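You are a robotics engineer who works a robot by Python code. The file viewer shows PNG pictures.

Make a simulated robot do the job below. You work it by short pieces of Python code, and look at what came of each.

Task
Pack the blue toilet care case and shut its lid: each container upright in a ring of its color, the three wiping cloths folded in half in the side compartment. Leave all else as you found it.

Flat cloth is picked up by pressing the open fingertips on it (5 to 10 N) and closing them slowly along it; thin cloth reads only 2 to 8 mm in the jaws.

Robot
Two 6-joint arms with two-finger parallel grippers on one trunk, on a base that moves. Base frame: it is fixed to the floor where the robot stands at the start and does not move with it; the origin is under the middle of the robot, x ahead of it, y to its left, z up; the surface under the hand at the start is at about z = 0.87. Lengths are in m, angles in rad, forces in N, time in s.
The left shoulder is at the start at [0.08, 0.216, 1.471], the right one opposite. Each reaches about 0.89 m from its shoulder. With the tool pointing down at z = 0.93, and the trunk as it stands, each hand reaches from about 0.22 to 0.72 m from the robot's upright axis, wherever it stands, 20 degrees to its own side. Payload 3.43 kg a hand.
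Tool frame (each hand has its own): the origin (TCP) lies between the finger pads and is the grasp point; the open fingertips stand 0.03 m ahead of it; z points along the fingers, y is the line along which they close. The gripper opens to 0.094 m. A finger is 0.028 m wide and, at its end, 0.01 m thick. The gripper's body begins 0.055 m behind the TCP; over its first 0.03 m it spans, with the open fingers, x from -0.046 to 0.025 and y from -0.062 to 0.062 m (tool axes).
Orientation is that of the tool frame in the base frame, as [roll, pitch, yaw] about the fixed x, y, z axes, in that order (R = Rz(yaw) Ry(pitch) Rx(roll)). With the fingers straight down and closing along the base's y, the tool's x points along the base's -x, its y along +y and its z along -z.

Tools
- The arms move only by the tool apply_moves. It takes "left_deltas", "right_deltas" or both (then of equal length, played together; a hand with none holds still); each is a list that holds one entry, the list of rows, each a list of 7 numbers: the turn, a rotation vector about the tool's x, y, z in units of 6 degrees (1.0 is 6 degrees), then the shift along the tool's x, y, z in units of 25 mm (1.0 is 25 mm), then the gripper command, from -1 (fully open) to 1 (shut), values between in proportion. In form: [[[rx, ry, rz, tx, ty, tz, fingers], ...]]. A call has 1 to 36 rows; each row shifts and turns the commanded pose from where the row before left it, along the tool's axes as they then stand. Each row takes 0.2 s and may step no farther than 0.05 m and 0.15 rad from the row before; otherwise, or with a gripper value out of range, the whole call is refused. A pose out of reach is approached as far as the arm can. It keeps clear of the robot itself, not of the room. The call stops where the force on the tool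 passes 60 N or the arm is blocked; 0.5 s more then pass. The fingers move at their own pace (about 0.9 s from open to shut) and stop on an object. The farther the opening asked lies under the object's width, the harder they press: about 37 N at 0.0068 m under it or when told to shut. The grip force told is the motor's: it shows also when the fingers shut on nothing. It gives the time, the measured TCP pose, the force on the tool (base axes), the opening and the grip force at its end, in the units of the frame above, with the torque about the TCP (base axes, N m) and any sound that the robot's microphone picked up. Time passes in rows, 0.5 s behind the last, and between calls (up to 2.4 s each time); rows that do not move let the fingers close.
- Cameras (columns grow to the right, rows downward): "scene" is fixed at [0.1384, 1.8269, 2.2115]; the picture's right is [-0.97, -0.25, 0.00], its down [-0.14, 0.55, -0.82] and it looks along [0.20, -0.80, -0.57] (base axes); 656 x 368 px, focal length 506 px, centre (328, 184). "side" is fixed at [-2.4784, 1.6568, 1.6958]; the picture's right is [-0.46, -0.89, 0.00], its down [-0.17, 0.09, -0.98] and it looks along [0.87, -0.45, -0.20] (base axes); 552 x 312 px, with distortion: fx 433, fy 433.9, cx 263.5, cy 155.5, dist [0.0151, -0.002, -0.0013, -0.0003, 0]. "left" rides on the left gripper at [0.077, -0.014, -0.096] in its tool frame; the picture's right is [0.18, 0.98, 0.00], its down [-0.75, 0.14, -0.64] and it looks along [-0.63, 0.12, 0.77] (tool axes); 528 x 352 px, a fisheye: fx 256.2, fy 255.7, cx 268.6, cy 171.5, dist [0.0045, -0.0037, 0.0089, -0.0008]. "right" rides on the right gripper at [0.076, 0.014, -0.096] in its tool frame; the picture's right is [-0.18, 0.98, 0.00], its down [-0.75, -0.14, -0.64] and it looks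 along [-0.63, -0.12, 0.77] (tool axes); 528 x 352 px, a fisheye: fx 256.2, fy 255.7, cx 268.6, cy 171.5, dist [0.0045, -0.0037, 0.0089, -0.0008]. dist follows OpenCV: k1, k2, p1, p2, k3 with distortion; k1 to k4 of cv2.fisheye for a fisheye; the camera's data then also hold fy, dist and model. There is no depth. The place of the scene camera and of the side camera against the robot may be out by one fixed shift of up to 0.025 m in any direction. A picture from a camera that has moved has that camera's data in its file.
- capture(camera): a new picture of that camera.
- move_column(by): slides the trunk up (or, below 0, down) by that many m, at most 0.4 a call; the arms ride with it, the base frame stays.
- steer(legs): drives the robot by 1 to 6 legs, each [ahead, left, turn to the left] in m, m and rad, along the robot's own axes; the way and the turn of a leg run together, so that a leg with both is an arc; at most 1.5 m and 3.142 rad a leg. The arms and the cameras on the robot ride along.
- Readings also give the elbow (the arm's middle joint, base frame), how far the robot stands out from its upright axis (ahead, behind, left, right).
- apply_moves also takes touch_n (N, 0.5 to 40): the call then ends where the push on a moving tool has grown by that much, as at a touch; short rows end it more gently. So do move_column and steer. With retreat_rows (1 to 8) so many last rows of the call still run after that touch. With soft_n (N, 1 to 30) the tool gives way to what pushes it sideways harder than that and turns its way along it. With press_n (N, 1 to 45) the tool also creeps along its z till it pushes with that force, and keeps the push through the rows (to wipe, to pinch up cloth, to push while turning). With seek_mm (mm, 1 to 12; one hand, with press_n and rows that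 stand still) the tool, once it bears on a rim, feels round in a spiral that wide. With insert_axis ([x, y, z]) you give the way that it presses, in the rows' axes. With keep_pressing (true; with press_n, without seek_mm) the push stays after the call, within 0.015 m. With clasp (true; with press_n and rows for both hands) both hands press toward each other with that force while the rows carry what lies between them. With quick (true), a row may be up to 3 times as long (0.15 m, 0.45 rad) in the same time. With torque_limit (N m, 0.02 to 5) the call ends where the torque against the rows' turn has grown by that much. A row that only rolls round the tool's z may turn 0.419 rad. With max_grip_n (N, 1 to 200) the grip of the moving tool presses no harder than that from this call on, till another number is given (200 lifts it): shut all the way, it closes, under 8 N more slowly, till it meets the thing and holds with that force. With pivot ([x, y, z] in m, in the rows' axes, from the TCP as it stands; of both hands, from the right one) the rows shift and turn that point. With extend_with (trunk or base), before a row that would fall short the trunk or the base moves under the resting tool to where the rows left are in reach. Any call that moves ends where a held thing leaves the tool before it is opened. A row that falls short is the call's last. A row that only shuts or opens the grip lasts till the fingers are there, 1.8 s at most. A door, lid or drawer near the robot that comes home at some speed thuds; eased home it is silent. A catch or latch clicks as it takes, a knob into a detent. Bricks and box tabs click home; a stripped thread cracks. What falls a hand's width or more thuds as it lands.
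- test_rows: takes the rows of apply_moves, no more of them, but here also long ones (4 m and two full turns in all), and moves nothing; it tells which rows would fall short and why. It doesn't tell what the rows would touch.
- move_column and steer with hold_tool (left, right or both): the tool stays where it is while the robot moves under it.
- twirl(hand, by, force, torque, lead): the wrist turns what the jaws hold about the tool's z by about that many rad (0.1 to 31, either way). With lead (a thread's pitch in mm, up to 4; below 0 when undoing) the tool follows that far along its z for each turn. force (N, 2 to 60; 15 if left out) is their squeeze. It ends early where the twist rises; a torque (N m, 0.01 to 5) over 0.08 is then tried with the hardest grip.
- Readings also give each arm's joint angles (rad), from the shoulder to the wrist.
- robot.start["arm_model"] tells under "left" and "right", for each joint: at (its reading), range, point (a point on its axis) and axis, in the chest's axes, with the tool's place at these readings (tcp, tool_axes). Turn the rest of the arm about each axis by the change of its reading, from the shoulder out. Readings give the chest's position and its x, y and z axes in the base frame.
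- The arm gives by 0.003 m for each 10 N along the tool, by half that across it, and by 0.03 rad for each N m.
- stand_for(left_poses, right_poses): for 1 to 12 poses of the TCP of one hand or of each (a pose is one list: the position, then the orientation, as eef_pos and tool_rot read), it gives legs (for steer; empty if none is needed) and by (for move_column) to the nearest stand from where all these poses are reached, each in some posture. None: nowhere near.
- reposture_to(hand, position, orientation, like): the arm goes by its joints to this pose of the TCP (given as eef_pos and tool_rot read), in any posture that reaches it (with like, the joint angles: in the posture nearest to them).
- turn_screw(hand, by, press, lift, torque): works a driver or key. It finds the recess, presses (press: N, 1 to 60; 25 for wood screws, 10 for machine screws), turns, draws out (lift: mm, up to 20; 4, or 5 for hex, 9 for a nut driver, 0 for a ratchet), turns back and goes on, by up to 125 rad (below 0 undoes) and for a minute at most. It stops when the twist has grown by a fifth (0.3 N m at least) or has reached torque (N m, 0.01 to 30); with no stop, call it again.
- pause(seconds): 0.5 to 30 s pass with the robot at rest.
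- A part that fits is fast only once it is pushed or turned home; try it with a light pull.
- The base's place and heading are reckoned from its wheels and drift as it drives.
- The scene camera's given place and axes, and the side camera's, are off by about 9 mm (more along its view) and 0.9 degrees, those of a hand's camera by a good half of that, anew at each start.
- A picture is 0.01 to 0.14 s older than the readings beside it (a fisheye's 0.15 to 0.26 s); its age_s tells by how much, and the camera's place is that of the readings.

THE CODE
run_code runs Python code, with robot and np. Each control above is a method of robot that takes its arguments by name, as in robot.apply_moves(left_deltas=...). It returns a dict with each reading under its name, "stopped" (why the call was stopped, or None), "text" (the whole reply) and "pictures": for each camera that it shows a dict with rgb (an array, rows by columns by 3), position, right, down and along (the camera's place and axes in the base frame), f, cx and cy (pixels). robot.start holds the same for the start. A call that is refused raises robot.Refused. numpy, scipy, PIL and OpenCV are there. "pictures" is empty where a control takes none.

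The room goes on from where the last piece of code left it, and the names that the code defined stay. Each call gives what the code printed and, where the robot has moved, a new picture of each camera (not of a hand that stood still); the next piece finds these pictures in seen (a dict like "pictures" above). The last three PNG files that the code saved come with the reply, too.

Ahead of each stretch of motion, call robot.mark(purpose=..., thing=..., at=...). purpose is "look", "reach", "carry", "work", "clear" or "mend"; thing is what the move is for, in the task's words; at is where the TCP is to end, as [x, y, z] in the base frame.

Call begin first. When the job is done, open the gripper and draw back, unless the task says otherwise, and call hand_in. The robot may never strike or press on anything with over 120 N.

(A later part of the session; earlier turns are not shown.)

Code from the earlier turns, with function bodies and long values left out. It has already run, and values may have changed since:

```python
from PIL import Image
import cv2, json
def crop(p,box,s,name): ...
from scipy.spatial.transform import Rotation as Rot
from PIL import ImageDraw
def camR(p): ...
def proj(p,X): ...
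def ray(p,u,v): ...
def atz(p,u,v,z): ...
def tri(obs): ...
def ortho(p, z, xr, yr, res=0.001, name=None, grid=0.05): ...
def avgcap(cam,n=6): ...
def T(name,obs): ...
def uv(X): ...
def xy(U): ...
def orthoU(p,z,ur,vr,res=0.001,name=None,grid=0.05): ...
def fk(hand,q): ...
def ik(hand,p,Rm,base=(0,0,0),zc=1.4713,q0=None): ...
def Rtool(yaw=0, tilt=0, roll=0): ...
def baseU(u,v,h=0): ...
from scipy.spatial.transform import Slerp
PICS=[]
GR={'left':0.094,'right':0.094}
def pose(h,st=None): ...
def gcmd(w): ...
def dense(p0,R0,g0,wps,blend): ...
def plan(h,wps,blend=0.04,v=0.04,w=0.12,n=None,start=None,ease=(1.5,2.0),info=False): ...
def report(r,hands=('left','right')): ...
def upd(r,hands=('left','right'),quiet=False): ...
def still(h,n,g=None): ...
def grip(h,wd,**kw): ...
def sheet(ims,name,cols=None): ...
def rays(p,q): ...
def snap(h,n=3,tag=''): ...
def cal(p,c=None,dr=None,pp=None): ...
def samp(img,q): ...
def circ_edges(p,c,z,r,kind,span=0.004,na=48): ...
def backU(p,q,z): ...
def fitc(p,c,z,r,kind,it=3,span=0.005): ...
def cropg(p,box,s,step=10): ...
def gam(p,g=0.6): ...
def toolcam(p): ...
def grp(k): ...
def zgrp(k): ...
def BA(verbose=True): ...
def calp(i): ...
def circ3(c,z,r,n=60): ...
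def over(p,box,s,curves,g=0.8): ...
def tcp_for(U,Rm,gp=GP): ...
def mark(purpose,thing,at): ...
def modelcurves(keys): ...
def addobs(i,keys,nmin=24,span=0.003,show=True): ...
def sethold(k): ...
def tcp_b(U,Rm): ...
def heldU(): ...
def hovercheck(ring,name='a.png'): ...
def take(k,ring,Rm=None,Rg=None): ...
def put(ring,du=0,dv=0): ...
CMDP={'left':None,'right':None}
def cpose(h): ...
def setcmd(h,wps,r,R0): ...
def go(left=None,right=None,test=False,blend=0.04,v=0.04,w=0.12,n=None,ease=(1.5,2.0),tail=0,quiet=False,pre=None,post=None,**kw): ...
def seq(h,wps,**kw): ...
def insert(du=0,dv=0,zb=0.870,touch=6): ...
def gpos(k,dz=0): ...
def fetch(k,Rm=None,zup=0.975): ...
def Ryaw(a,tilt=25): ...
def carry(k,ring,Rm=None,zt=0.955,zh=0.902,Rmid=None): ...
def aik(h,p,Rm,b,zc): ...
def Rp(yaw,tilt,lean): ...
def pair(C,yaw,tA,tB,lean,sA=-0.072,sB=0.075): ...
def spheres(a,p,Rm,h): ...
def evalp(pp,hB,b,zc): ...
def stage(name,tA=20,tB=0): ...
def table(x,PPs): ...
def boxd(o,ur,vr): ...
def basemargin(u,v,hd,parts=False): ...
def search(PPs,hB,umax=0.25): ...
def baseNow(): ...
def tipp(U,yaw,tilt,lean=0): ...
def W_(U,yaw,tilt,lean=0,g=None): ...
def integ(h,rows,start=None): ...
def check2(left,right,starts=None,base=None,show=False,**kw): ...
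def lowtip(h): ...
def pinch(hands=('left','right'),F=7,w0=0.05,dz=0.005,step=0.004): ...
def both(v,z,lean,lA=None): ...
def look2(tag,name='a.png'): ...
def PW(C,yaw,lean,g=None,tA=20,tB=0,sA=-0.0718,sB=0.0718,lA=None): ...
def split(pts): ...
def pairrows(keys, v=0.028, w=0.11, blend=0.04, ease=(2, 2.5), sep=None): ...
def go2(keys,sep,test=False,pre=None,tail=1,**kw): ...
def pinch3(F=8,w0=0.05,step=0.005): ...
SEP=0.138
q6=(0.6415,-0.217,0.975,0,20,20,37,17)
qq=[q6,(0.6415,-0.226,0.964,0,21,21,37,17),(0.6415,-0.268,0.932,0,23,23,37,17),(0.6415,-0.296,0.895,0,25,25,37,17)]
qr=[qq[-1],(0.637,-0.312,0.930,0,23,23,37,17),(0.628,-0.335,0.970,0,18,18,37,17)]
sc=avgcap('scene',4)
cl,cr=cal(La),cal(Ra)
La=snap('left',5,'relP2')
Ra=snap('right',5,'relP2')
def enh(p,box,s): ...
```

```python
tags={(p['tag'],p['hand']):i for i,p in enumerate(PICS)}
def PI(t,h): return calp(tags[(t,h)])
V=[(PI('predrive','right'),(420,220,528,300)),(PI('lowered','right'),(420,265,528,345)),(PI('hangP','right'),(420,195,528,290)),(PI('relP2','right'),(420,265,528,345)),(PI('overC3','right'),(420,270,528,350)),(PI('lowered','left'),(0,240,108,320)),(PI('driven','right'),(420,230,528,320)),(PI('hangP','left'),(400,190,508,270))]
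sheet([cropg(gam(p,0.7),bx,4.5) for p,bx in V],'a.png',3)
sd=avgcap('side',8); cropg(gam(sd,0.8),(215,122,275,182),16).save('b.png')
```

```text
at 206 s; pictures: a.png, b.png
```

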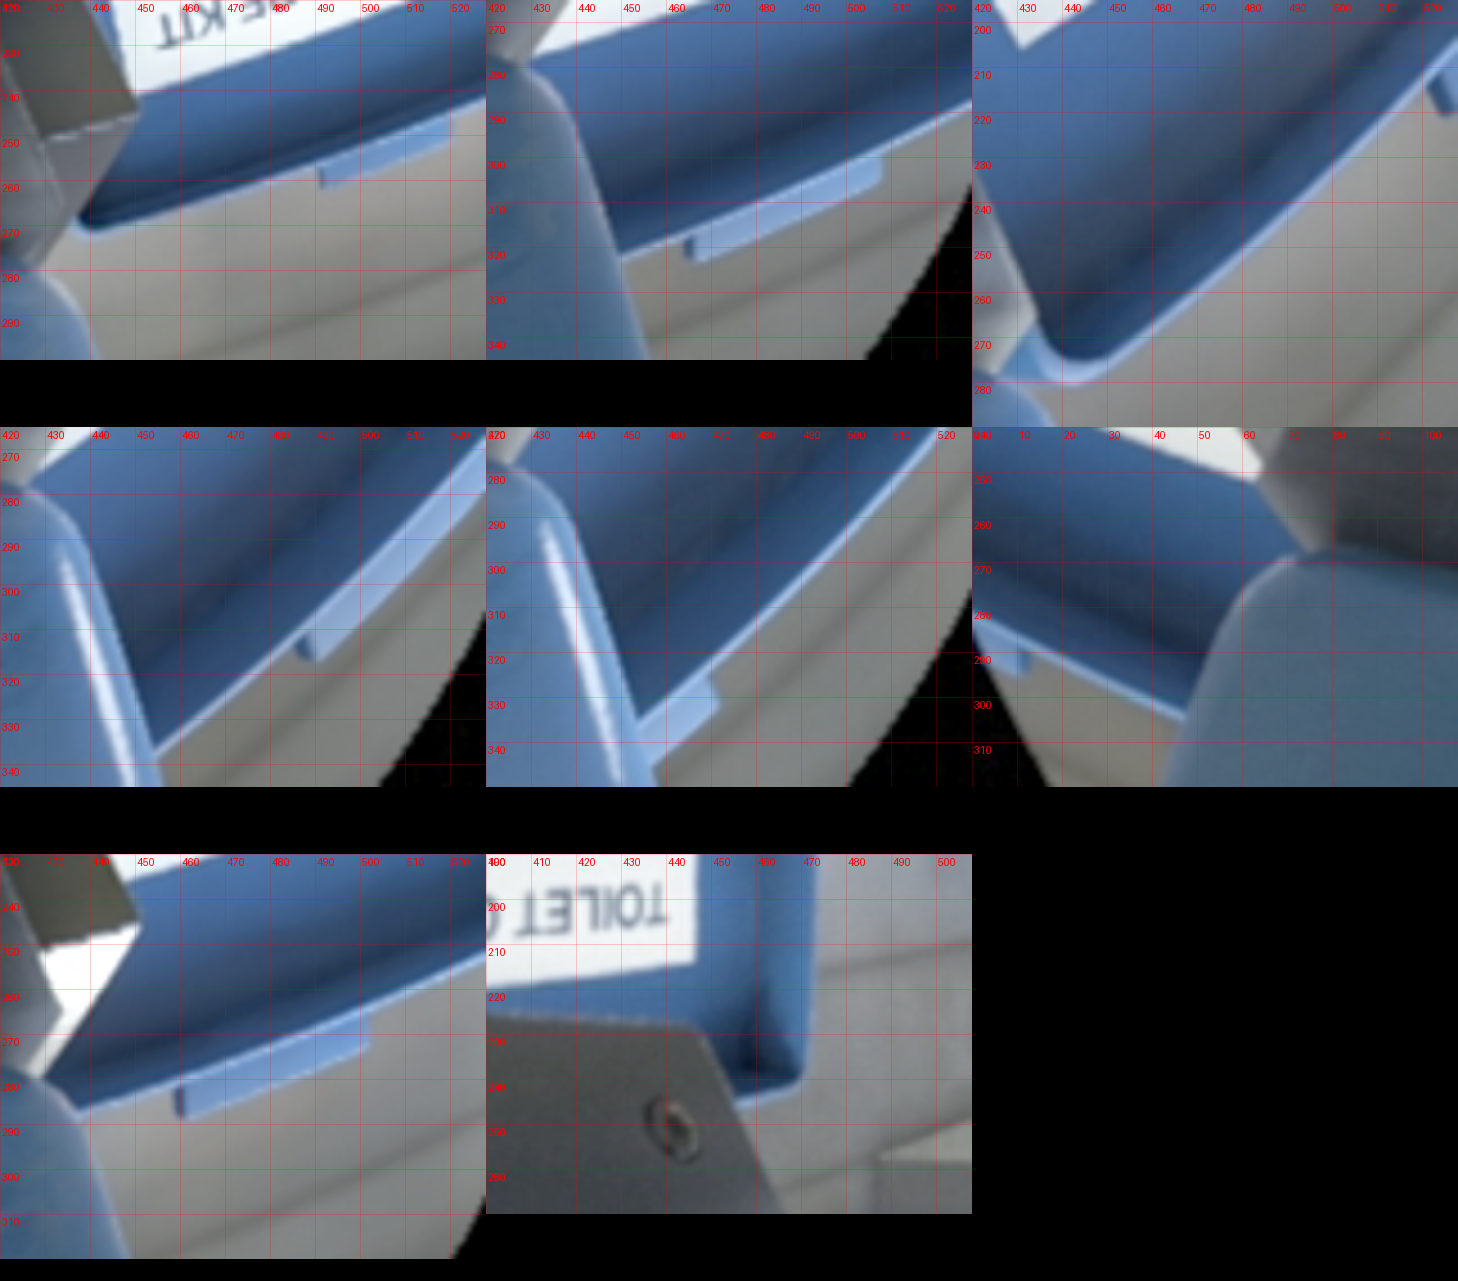

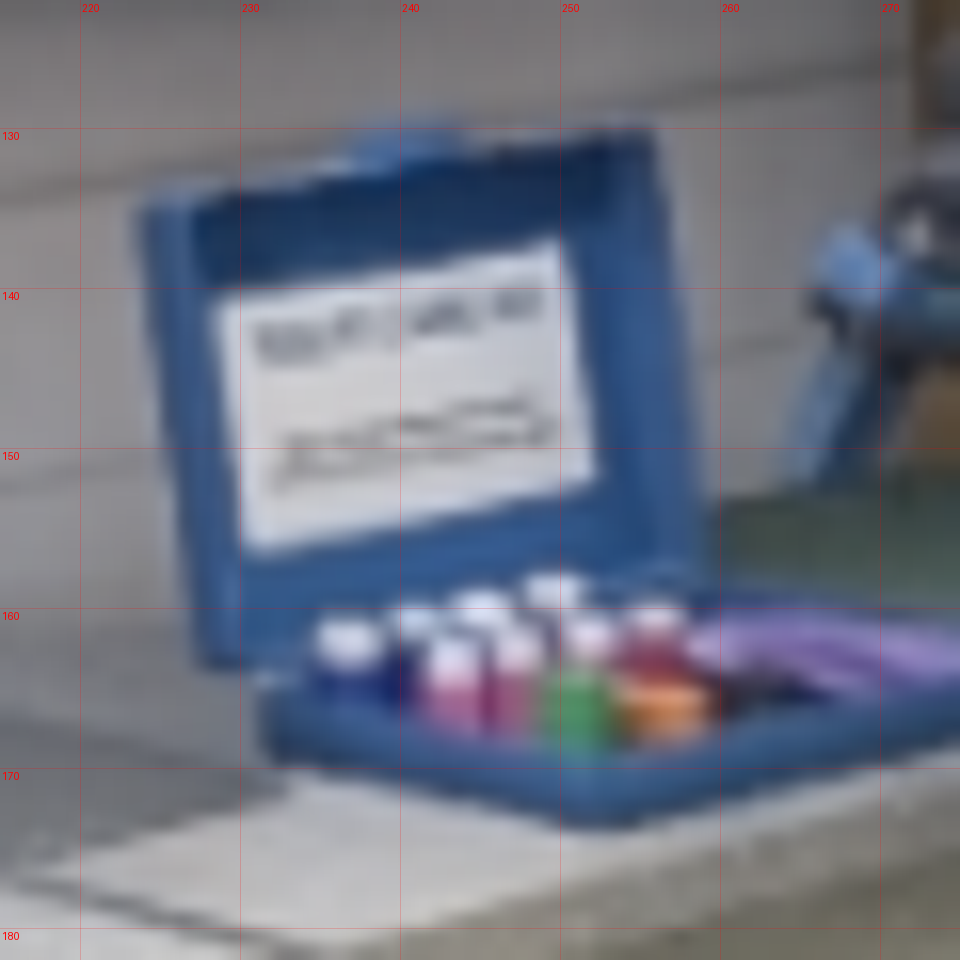

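```python
def TU(n,obs):
    X,e=tri([(PI(t,h),a,b) for t,h,a,b in obs]); U=uv(X); print(n,np.round(U,4),'r %.4f ang %.1f'%(np.hypot(U[0]-0.768,U[2]-0.914),np.degrees(np.arctan2(U[2]-0.914,0.768-U[0]))),[x.tolist() for x in e]); return U
TU('tab right',[('predrive','right',492.5,261.7),('lowered','right',467,323),('relP2','right',489.5,317),('driven','right',461.5,288.8),('hangP','right',526.5,220.5)])
TU('tab left',[('predrive','right',520.5,250.7),('lowered','right',508,305.7),('driven','right',502,272.5),('overC3','right',472,331.5),('lowered','left',11,295)])
TU('lid right top',[('predrive','right',438,271.5),('hangP','right',439,279),('liftY','right',507,345)])
def lidview(p,ang,off,rr=(0,0.29),vr=(-0.37,0.05),res=0.0007):
    a=np.radians(ang); e=np.array([-np.cos(a),0,np.sin(a)]); n=np.array([np.sin(a),0,np.cos(a)])
    rs=np.arange(rr[1],rr[0],-res); vs=np.arange(vr[1],vr[0],-res); R_,V_=np.meshgrid(rs,vs,indexing='ij')
    U=np.array([0.768,0,0.914])+R_[...,None]*e+off*n+V_[...,None]*np.array([0,1,0]); q=proj(p,xy(U)).astype(np.float32)-0.5
    I=Image.fromarray(cv2.remap(gam(p,0.7)['rgb'],q[...,0],q[...,1],cv2.INTER_CUBIC)); d=ImageDraw.Draw(I,'RGBA')
    for x in np.arange(0,rr[1],0.02): y=(rr[1]-x)/res; d.line([(0,y),(I.width,y)],fill=(255,0,0,50)); d.text((2,y-11),'%.2f'%x,fill=(255,0,0,255))
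    for x in np.arange(-0.36,vr[1],0.04): y=(vr[1]-x)/res; d.line([(y,0),(y,I.height)],fill=(255,0,0,50)); d.text((y+2,2),'%.2f'%x,fill=(255,0,0,255))
    return I
sheet([lidview(PI(t,h),105,0.0) for t,h in(('predrive','right'),('driven','right'),('hangP','right'),('hangP','left'),('relP2','right'),('driven','left'))],'a.png',3)
```

```text
tab right [ 0.8323 -0.1967  1.1727] r 0.2666 ang 104.0 [[0.2, 0.7], [-0.4, -0.1], [-0.2, 0.2], [-0.1, -0.7], [0.3, -0.6]]
tab left [ 0.8324 -0.1178  1.1731] r 0.2670 ang 104.0 [[0.7, 1.0], [-0.1, -1.0], [0.1, -0.4], [-1.7, 0.0], [-0.4, -0.1]]
lid right top [ 0.83   -0.3313  1.156 ] r 0.2498 ang 104.4 [[0.4, 0.6], [-3.6, 0.8], [2.0, -2.2]]
at 206 s; pictures: a.png
```

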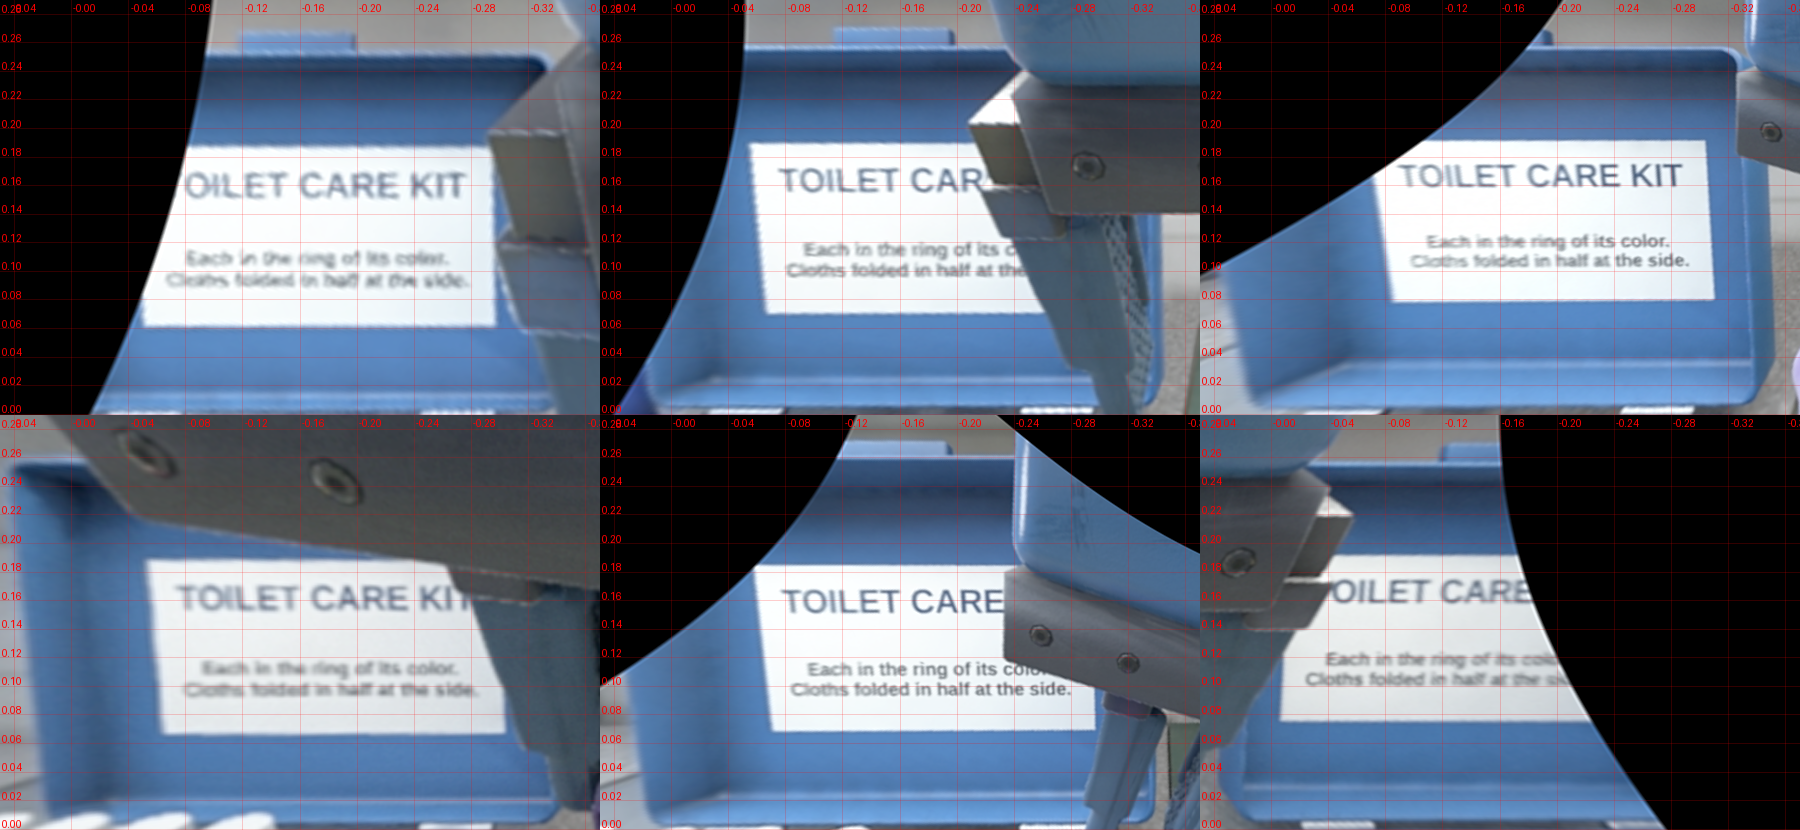

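```python
def sideview(p,v0,ur=(0.72,0.92),zr=(0.86,1.2),res=0.0006):
    us=np.arange(ur[0],ur[1],res); zs=np.arange(zr[1],zr[0],-res); Z_,U_=np.meshgrid(zs,us,indexing='ij')
    q=proj(p,xy(np.stack([U_,np.full_like(U_,v0),Z_],-1))).astype(np.float32)-0.5
    I=Image.fromarray(cv2.remap(gam(p,0.6)['rgb'],q[...,0],q[...,1],cv2.INTER_CUBIC)); d=ImageDraw.Draw(I,'RGBA')
    for x in np.arange(zr[0],zr[1],0.02): y=(zr[1]-x)/res; d.line([(0,y),(I.width,y)],fill=(255,0,0,50)); d.text((2,y-11),'%.2f'%x,fill=(255,0,0,255))
    for x in np.arange(ur[0],ur[1],0.02): y=(x-ur[0])/res; d.line([(y,0),(y,I.height)],fill=(255,0,0,50)); d.text((y+2,2),'%.2f'%x,fill=(255,0,0,255))
    return I
sheet([sideview(PI(t,h),-0.339) for t,h in(('liftY','right'),('st2','right'),('hangP','right'),('liftW','left'),('liftP','left'),('overY','right'),('liftY','left'),('overP','left'))],'a.png',4)
sheet([lidview(PI(t,h),a,0.0) for a in(100,102) for t,h in(('driven','right'),('hangP','left'),('driven','left'))],'b.png',3)
```

```text
at 206 s; pictures: a.png, b.png
```

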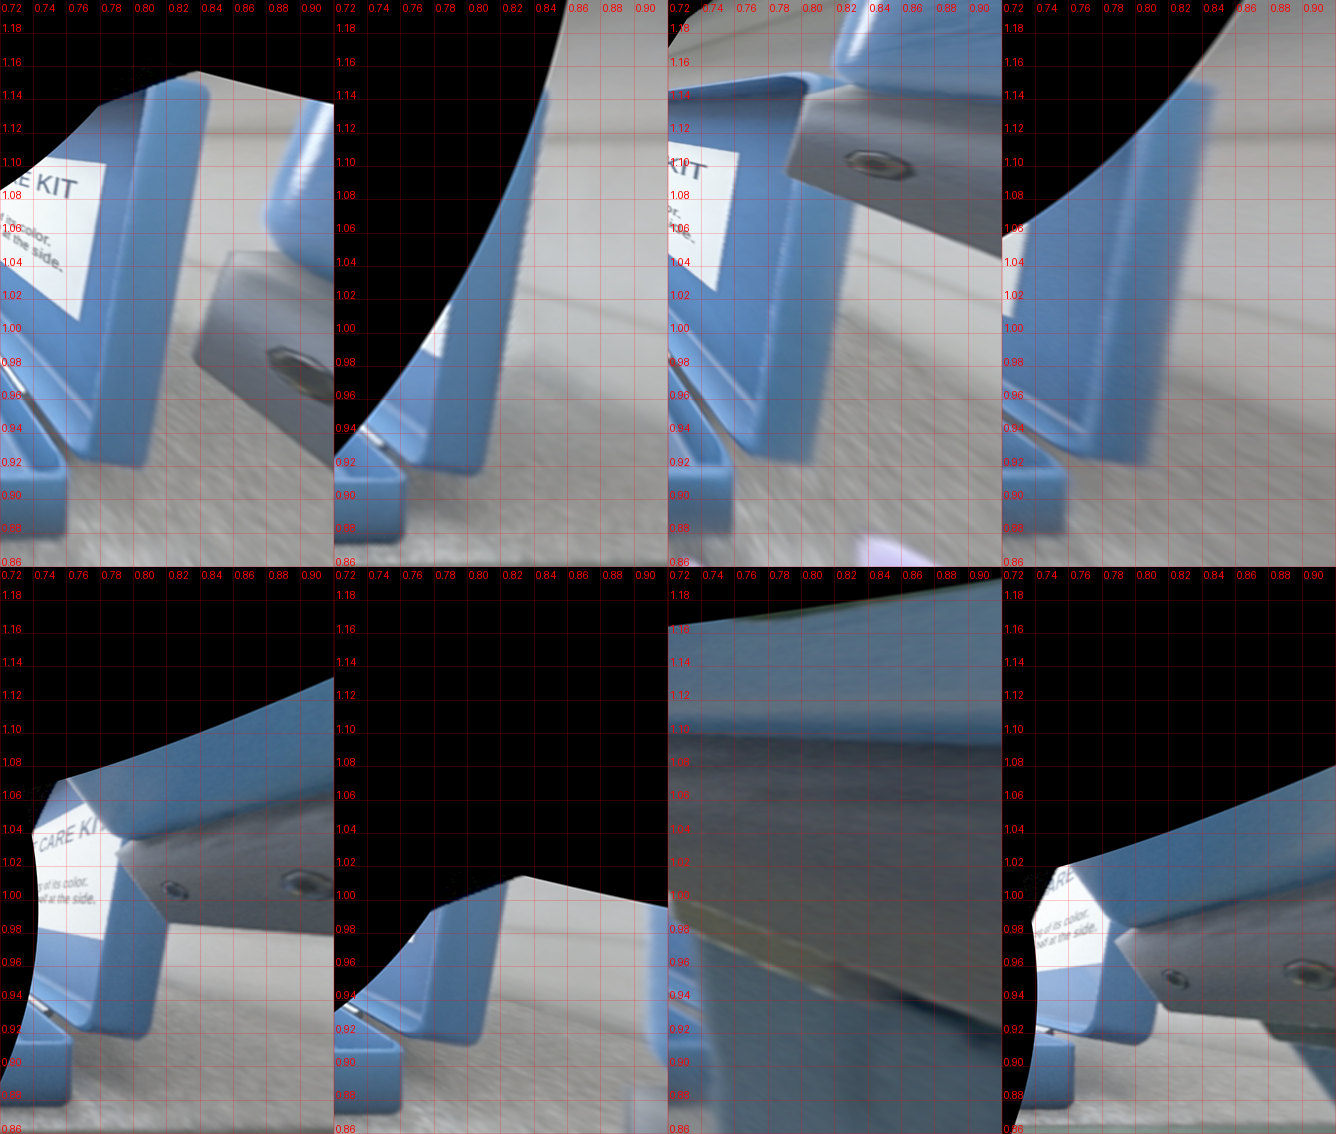

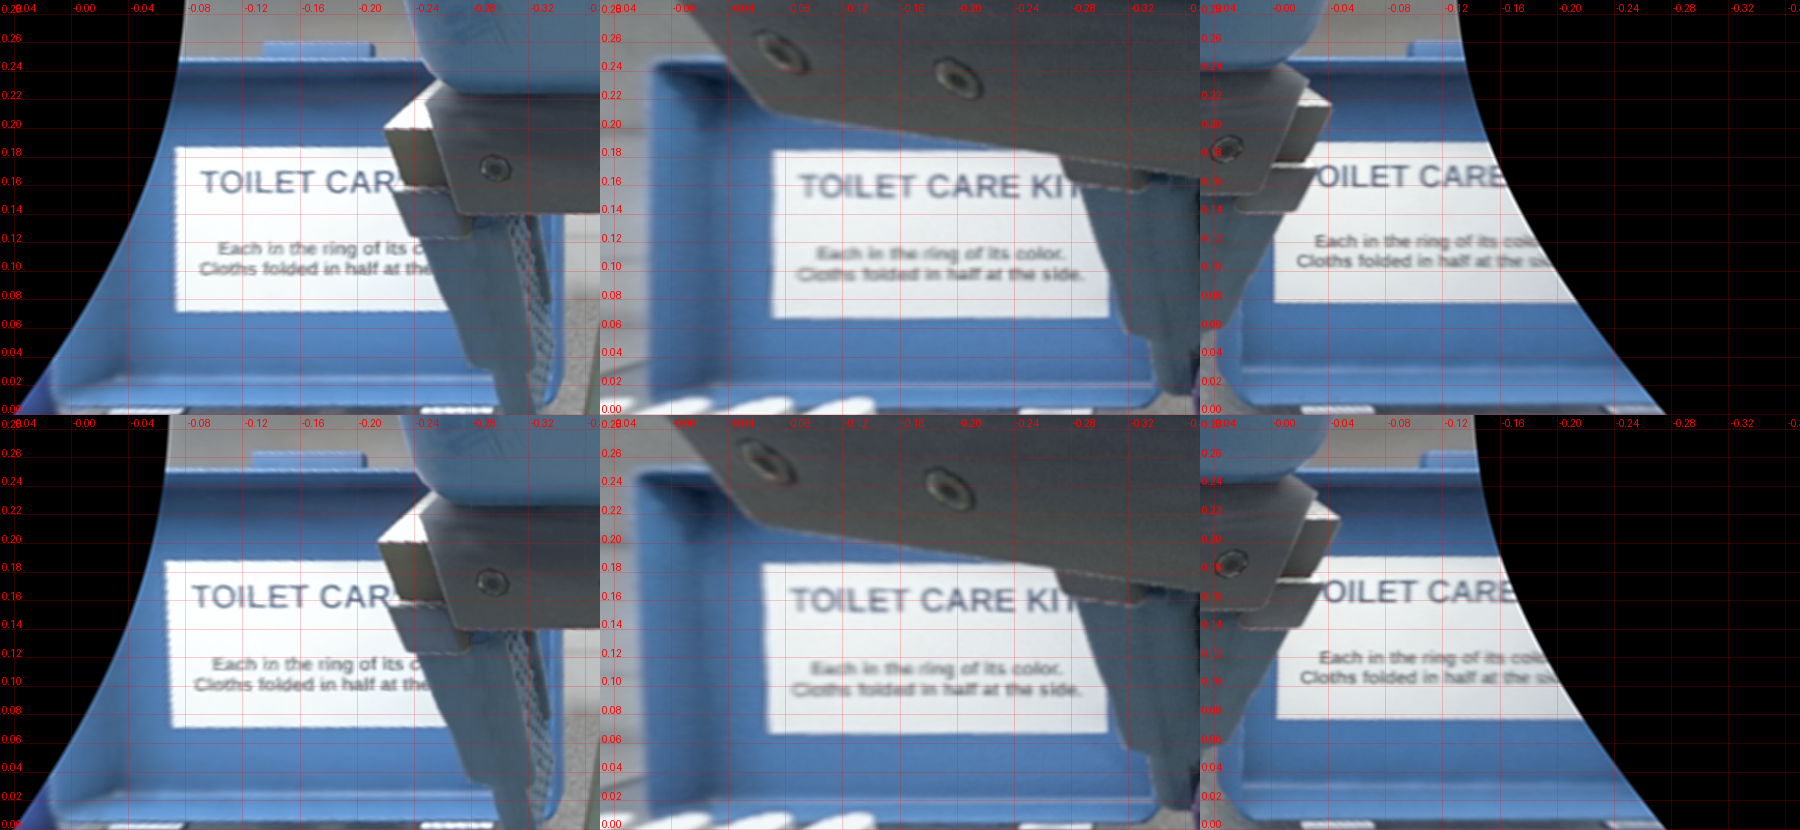

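```python
HU,HZ,VE,LD=0.768,0.914,-0.340,0.037
def lidpose(th,phi,dl,g,c=0.0,r=0.215):
    # lower finger's tip edge lies dl inside the lid's right face, its pad c under the rim
    a=np.radians(th); f=np.radians(phi); er=np.array([-np.cos(a),0,np.sin(a)]); n=np.array([np.sin(a),0,np.cos(a)]); ev=np.array([0,1.,0])
    z=np.cos(f)*ev-np.sin(f)*n; y=np.sin(f)*ev+np.cos(f)*n; x=np.cross(y,z)
    tip=np.array([HU,VE+dl,HZ])+r*er+(-dl*np.tan(f)-c)*n
    return xy(tip+g/2*y-0.03*z),np.stack([xy(x),xy(y),xy(z)],1),g
print(np.round(uv(lidpose(0,45,0,0.06)[1][:,0]),2))
b,zc=baseNow(); q=None
for th,phi,dl,g in((100,0,-0.025,0.07),(100,0,0.016,0.07),(80,5,0.016,0.046),(60,15,0.015,0.05),(40,28,0.013,0.056),(20,42,0.011,0.068),(5,45,0.008,0.069),(0,45,-0.003,0.058)):
    p_,R_,_=lidpose(th,phi,dl,g); q,e,pts=ik('right',p_,R_,b,zc,q0=q if q is not None else [0,0.8,0,0.9,1.3,-1.3,0]); print(th,np.round(q,2),round(e,4),'elbow',np.round(uv(pts[3]),2),'wrist',np.round(uv(pts[5]),2))
LPARK=(xy([0.44,-0.03,1.01]),Rp(35,22,0),0.094)
q,e,pts=ik('left',LPARK[0],LPARK[1],b,zc); print('left',np.round(q,2),round(e,4),np.round(uv(pts[3]),2),np.round(uv(pts[5]),2))
pre=lidpose(100,0,-0.028,0.07,c=0.0165); frk=lidpose(100,0,0.016,0.07,c=0.0165)
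mid=(xy([0.745,-0.405,1.06]),Slerp([0,1],Rot.from_matrix([cpose('right')[1],pre[1]]))(0.55).as_matrix(),0.05)
lw=[(xy([0.47,-0.20,1.015]),Rp(15,28,6),0.06),LPARK]; rw=[mid,pre,frk]
check2(lw,rw,blend=[0.04,0.02],show=False)
go(left=lw,right=rw,blend=[0.04,0.02],test=True);
```

```text
[-1.  0.  0.]
100 [-0.02  0.66  0.    0.76  1.59 -1.42  1.59] 0.0 elbow [ 0.54 -0.65  1.21] wrist [ 0.84 -0.6   1.12]
100 [-0.09  0.7   0.    0.68  1.61 -1.35  1.55] 0.0 elbow [ 0.54 -0.63  1.22] wrist [ 0.84 -0.56  1.12]
80 [-0.13  0.42  0.    1.2   1.55 -1.4   1.45] 0.0 elbow [ 0.46 -0.64  1.15] wrist [ 0.77 -0.56  1.13]
60 [-0.17  0.31  0.    1.4   1.43 -1.51  1.2 ] 0.0 elbow [ 0.43 -0.64  1.14] wrist [ 0.73 -0.55  1.14]
40 [-0.26  0.21  0.    1.56  1.2  -1.59  0.97] 0.0 elbow [ 0.39 -0.64  1.12] wrist [ 0.69 -0.52  1.15]
20 [-0.41  0.11  0.    1.69  0.86 -1.53  0.79] 0.0 elbow [ 0.35 -0.65  1.11] wrist [ 0.62 -0.48  1.15]
5 [-0.51 -0.01  0.    1.72  0.68 -1.29  0.63] 0.0 elbow [ 0.31 -0.67  1.11] wrist [ 0.57 -0.47  1.11]
0 [-0.5  -0.07  0.    1.75  0.65 -1.22  0.56] 0.0 elbow [ 0.3  -0.68  1.11] wrist [ 0.55 -0.49  1.1 ]
left [ 0.76 -0.3   0.    2.26  0.11 -1.59 -0.26] 0.0 [ 0.19 -0.31  1.11] [ 0.38 -0.07  1.2 ]
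22 rows; min margins (A reach, elbow, wrist, z | B reach, elbow, wrist, z | gap/2cm) [9.6 0.8 2.8 5.1 0.7 4.7 2.4 5.6 1.3]
22 left hand would fall short: row 15, 16, 17, 18, 19, 20, 21, 22 (row 15: the arm would meet the robot's body; short by 0.016 m and 0.035 rad; the last pose is in reach with the trunk moved by -0.1 m; with extend_with the robot looks for a place from which the rows are in reach)
at 206 s; pictures: scene, side
```

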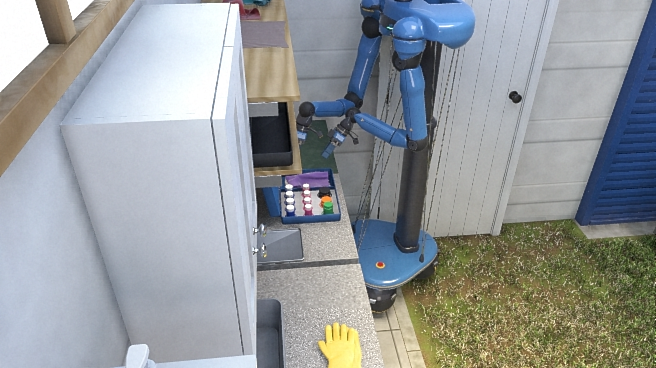

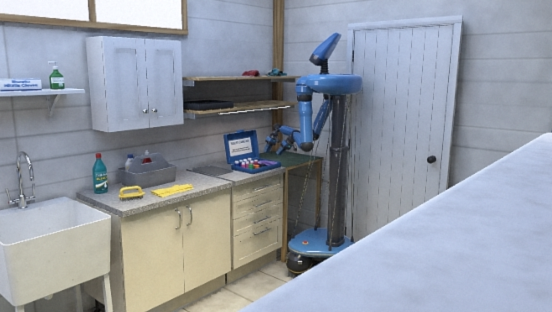

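```python
def handpts(h,p,Rm,g):
    sg=-1 if h=='left' else 1; P_=[]
    for x in(-0.014,0.014):
        for s in(-1,1):
            for z,t in((0.03,0.0),(0.03,0.0105),(0.01,0.015),(-0.04,0.016)): P_.append([x,s*(g/2+t),z])
    for x in(-0.05,0.025):
        for y in(-0.062,0,0.062):
            for z in(-0.055,-0.09,-0.13): P_.append([x,y,z])
    for x in(0.06,0.11):
        for y in(-0.02,0.02):
            for z in(-0.085,-0.13): P_.append([x,sg*0.014+y,z])
    X=p+np.array(P_)@Rm.T; return np.array([uv(a) for a in X])
def boxdist(U,lo,hi): return np.linalg.norm(np.maximum(np.maximum(np.array(lo)-U,U-np.array(hi)),0),axis=1).min()
def liddist(U,th):
    a=np.radians(th); d=U-[HU,0,HZ]; Lc_=np.stack([d@[-np.cos(a),0,np.sin(a)],U[:,1],d@[np.sin(a),0,np.cos(a)]],1)
    return min(boxdist(Lc_,(0,VE,0),(0.25,0.025,LD)),boxdist(Lc_,(0.25,-0.2,0.01),(0.268,-0.115,0.025)))
LPARK=(xy([0.47,0.125,1.01]),Rp(30,15,0),0.094)
lw=[(xy([0.53,-0.12,1.015]),Rp(10,22,4),0.06),LPARK]
check2(lw,rw,blend=[0.05,0.02])
N=max(plan(h,x,info=True,start=cpose(h),blend=[0.05,0.02]) for h,x in(('left',lw),('right',rw)))
rows=plan('right',rw,n=N,start=cpose('right'),blend=[0.05,0.02])[0]
print([round(1000*liddist(handpts('right',p_,R_,(1-r_[6])*0.047),100)) for (p_,R_),r_ in zip(integ('right',rows),rows)])
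print('left park to lid',min(liddist(handpts('left',*LPARK),th) for th in range(0,101,5)))
go(left=lw,right=rw,blend=[0.05,0.02],test=True);
```

```text
22 rows; min margins (A reach, elbow, wrist, z | B reach, elbow, wrist, z | gap/2cm) [6.3 1.4 1.8 4.8 0.7 4.7 2.4 5.6 1.1]
[67, 60, 48, 36, 31, 36, 40, 35, 31, 28, 25, 25, 22, 19, 21, 22, 23, 25, 26, 26, 16, 16]
left park to lid 0.05486187692296802
22 every row is in reach
at 206 s; pictures: scene, side
```

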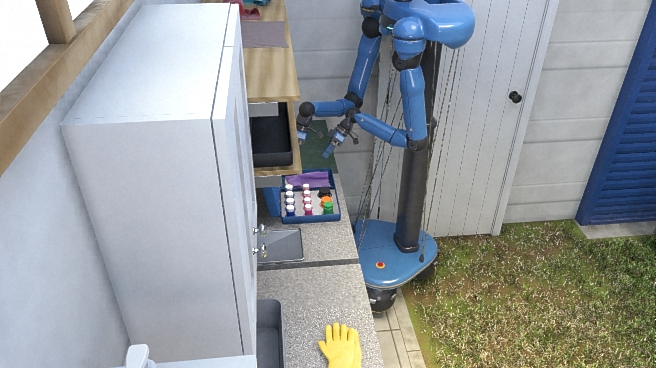

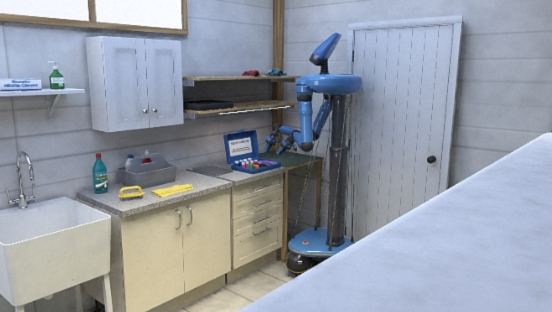

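```python
mark('reach','lid of the case',frk[0])
r=go(left=lw,right=rw,blend=[0.05,0.02],w=0.13,ease=(1.5,3),tail=1)
La=snap('left',3,'fork'); Ra=snap('right',4,'fork')
def lidcurves(th):
    a=np.radians(th); er=np.array([-np.cos(a),0,np.sin(a)]); n=np.array([np.sin(a),0,np.cos(a)]); t=np.linspace(0.015,0.235,45)[:,None]
    return [xy(np.array([HU,VE,HZ])+t*er+o*n) for o in(0,LD)]+[xy(np.array([HU,VE,HZ])+t*[-1,0,0])]
over(cal(Ra),(0,0,528,352),2.6,lidcurves(100),g=0.7).save('a.png')
sc=avgcap('scene',5); crop(sc,(270,155,350,230),10,'c.png')
```

```text
t=210.8 stopped=None
  left uvz [0.4675 0.1234 1.0111] F [ 0.8 -3.7 -0.4] w 0.0917 gf 0.1 q [ 0.95  0.16  0.    1.82  0.15 -1.74 -0.52]
  right uvz [ 0.8234 -0.3536  1.1224] F [-2.5 -0.2  1.4] w 0.0691 gf 0.1 q [-0.1   0.61  0.    0.86  1.59 -1.34  1.64]
  | left joints allow a turn about the tool's z of: [2.443, -3.491]
  | right joints allow a turn about the tool's z of: [1.222, -4.538]
  err mm left [-2.5 -1.6  1.1] rot mrad [ 3. -8.  4.] 22 rows
  err mm right [-0.1  0.4 -0.1] rot mrad [-4. -4.  0.] 22 rows
at 211 s; pictures: scene, right, left, side, a.png, c.png
```

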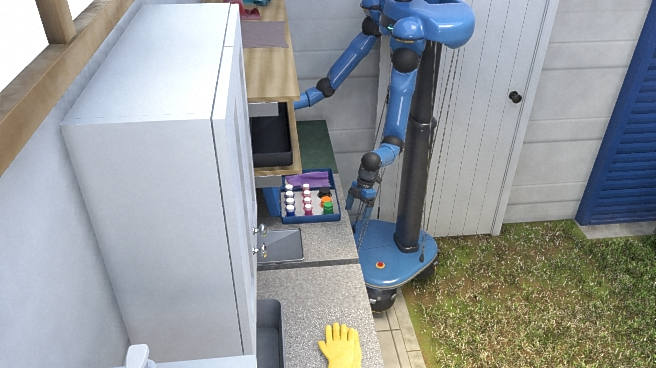

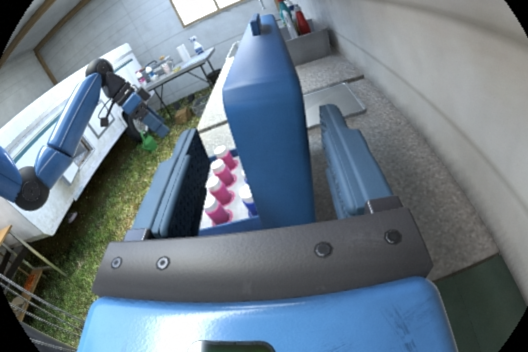

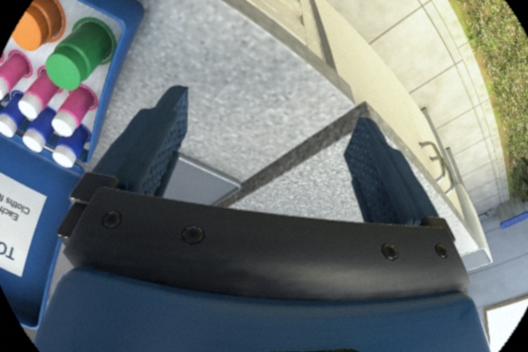

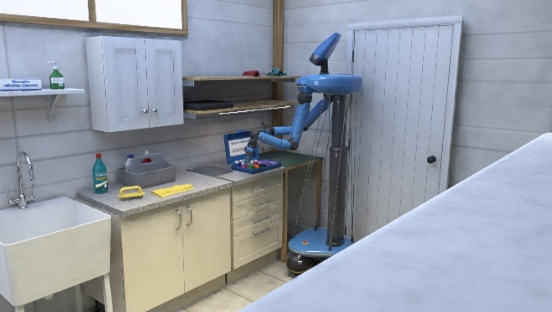

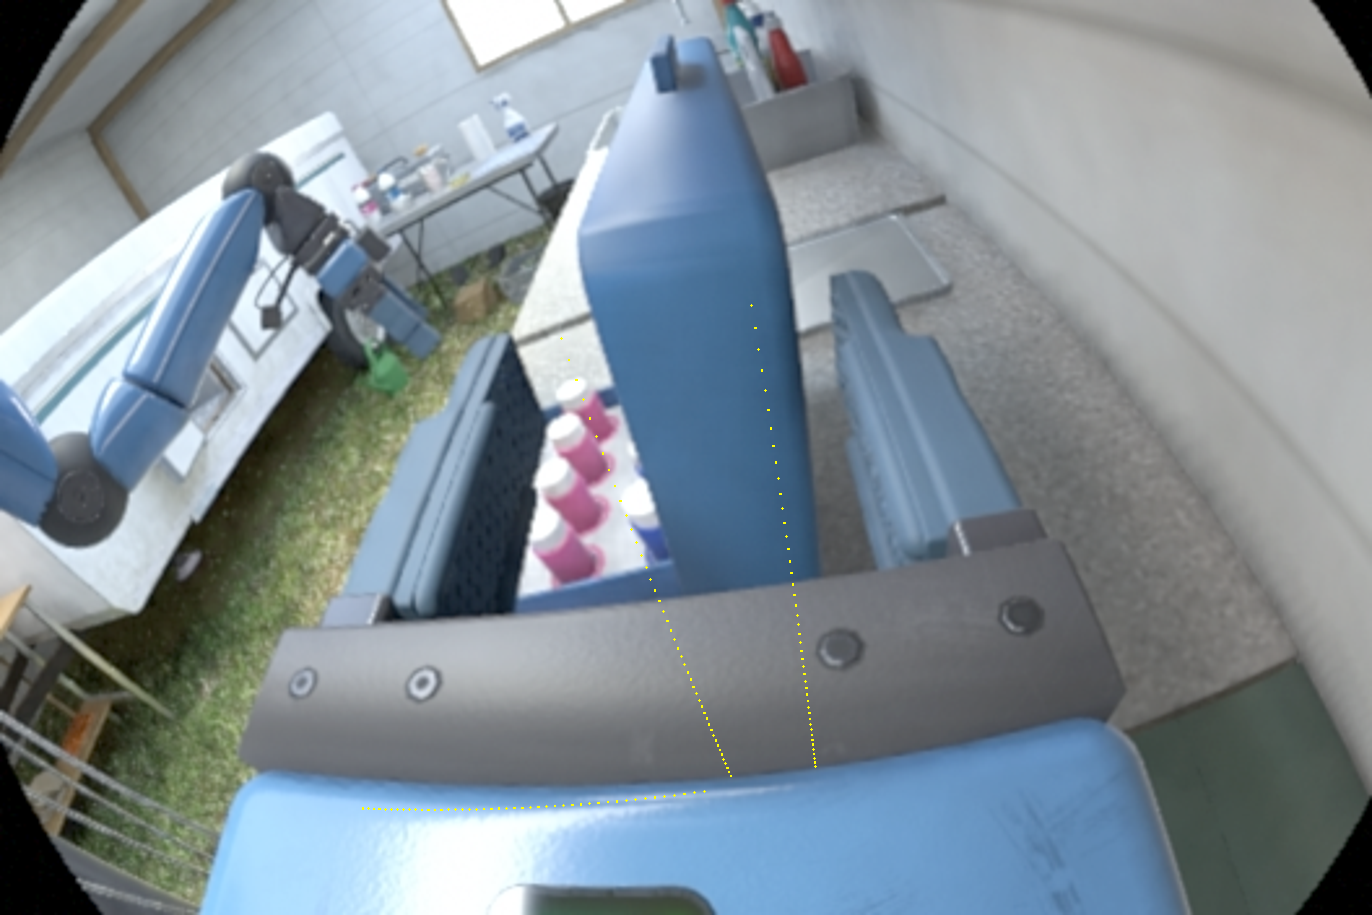

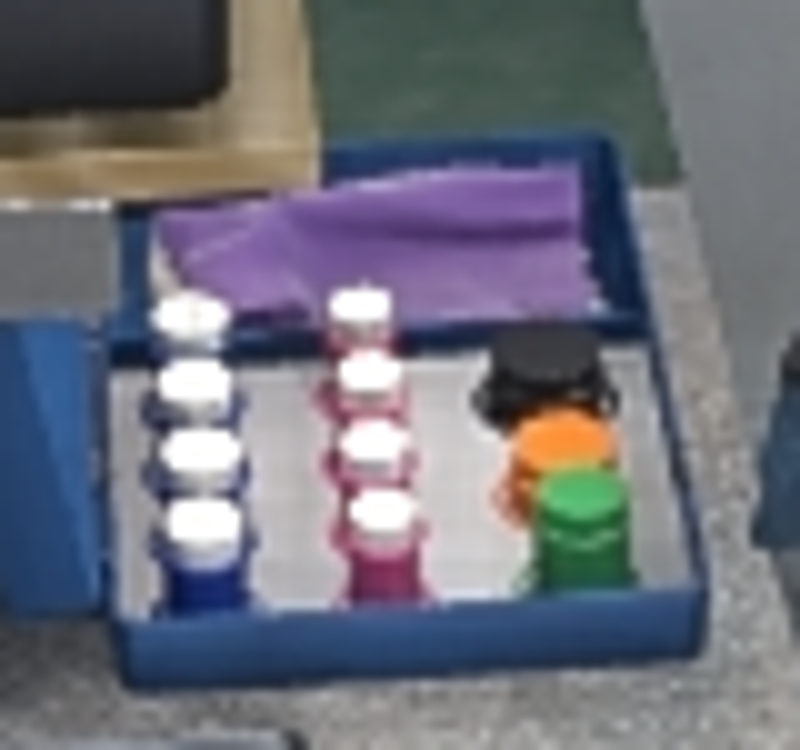

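```python
def onv(p,px,v0):
    d=uv(ray(p,*px)); o=uv(p['position']); return o+d*(v0-o[1])/d[1]
cr=cal(Ra)
for v0 in(-0.340,-0.336):
    print(v0,'rim',[np.round(onv(cr,np.array(a)/2.6,v0)[[0,2]],4).tolist() for a in((587,290),(607,365),(640,465),(684,590))],'top',[np.round(onv(cr,np.array(a)/2.6,v0)[[0,2]],4).tolist() for a in((792,290),(803,390),(819,575))])
sheet([sideview(PI(t,h),v0) for v0 in(-0.336,) for t,h in(('liftY','right'),('st2','right'),('hangP','right'),('liftW','left'),('overY','right'))]+[sideview(cr,-0.336)],'a.png',6)
sheet([orthoU(gam(PI(t,h)),0.914,(0.50,0.79),(-0.36,-0.30),0.0003,grid=0.01) for t,h in(('relY','right'),('relW','right'),('relP2','right'),('relY','left'),('relW','left'),('st2','left'),('laidY','right'))],'b.png',7)
```

```text
-0.34 rim [[0.818, 1.1531], [0.8144, 1.1366], [0.8098, 1.1099], [0.8023, 1.064]] top [[0.8533, 1.1395], [0.8491, 1.1167], [0.838, 1.0565]]
-0.336 rim [[0.8167, 1.1515], [0.8129, 1.1343], [0.8082, 1.1067], [0.8003, 1.0592]] top [[0.8532, 1.1374], [0.8489, 1.1138], [0.8374, 1.0513]]
at 211 s; pictures: b.png
```

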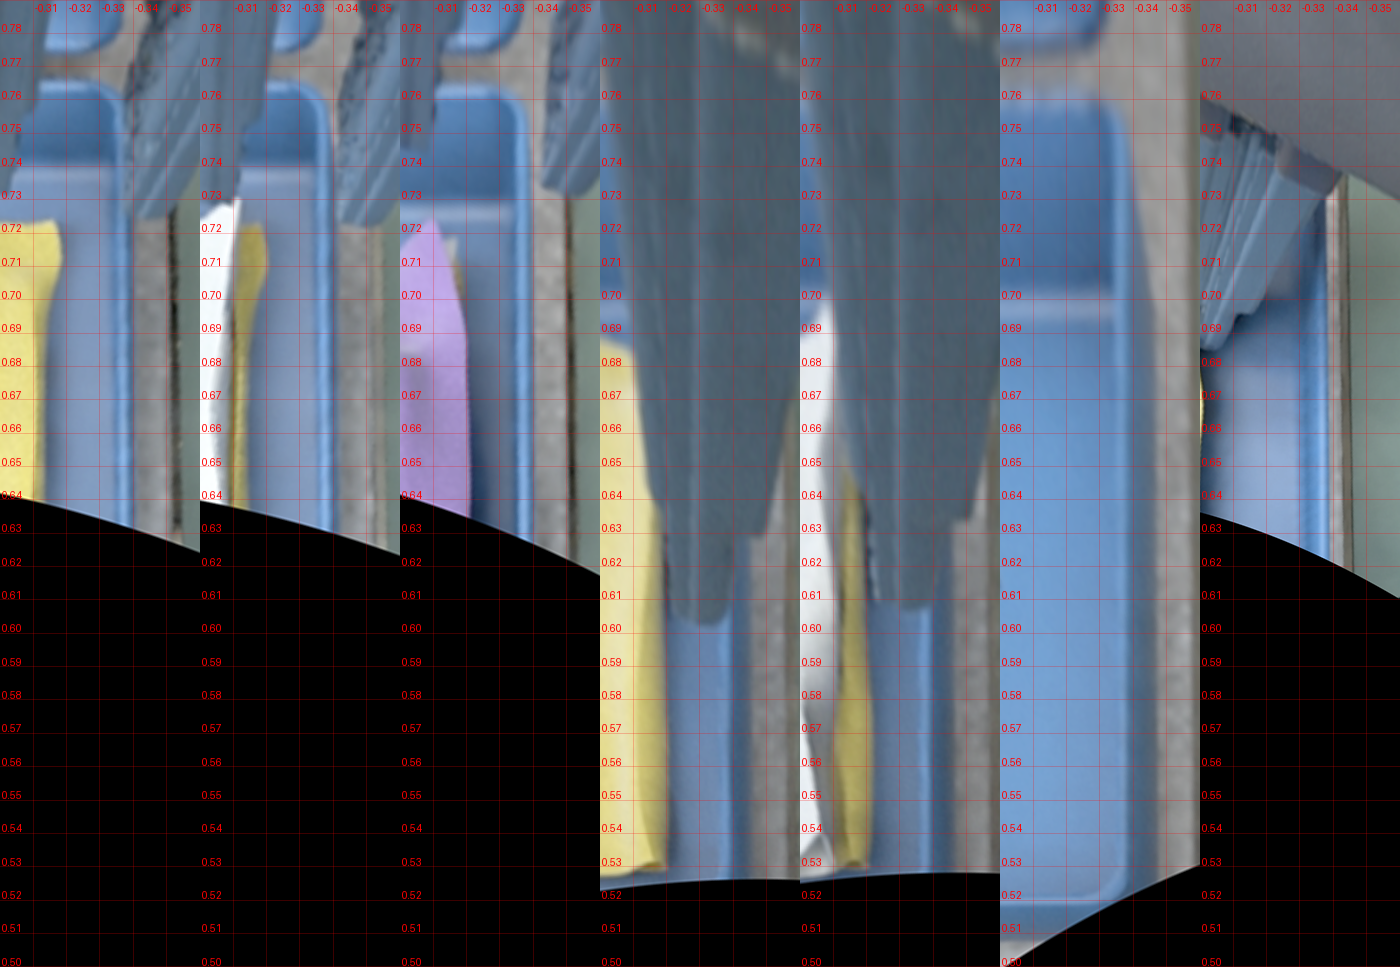

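```python
HU,VE=0.7715,-0.339
def arcrows(K,N,ease=(3,3),tail=1):
    K=np.array(K,float); tt=np.linspace(0,N,N*50+1); vel=np.minimum(1,np.minimum((tt+1e-3)/ease[0],(N-tt+1e-3)/ease[1])); cs=np.r_[0,np.cumsum((vel[1:]+vel[:-1])/2)]
    s=np.r_[0,np.cumsum(np.abs(np.diff(K[:,0])))]; sk=cs[50::50]/cs[-1]*s[-1]; A=np.stack([np.interp(sk,s,K[:,j]) for j in range(5)],-1)
    p,Rm=cpose('right'); rows=[]
    for a in A:
        pn,Rn,g=lidpose(*a); rows.append([float(x) for x in list(Rot.from_matrix(Rm.T@Rn).as_rotvec()/np.radians(6))+list(Rm.T@(pn-p)/0.025)+[gcmd(g)]]); p,Rm=pn,Rn
    return rows+still('right',tail,g),(p,Rm),g
K1=[(99.1,0,0.015,0.07,0.0165),(93,1,0.016,0.048,0.006),(80,5,0.016,0.048,0.002),(60,15,0.015,0.055,0),(40,28,0.013,0.064,0),(22,41,0.011,0.075,0),(10,45,0.009,0.075,0)]
rows,end,g=arcrows(K1,20); R_=np.array(rows); print(np.linalg.norm(R_[:,:3],axis=1).max()*np.radians(6),np.linalg.norm(R_[:,3:6],axis=1).max()*0.025)
print(robot.test_rows(right_deltas=[rows])['text'])
mark('work','lid of the case',end[0])
r=upd(robot.apply_moves(right_deltas=[rows]),('right',)); GR['right']=g; CMDP['right']=None if r['stopped'] else end
print(np.round(1000*uv(pose('right')[0]-end[0]),1))
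Ra=snap('right',4,'lid10'); over(cal(Ra),(0,0,528,352),2.6,lidcurves(10),g=0.7).save('a.png')
```

```text
0.11281173346933045 0.019844160018653998
every row is in reach
t=215.3 stopped=None
  right uvz [ 0.5663 -0.3244  0.9888] F [-0.6 -1.1 -0.3] w 0.0749 gf 1.1 q [-0.49  0.04  0.    1.72  0.72 -1.4   0.7 ]
  | right joints allow a turn about the tool's z of: [2.269, -3.665]
[-0.2  0.2 -0.7]
at 215 s; pictures: scene, right, side, a.png
```

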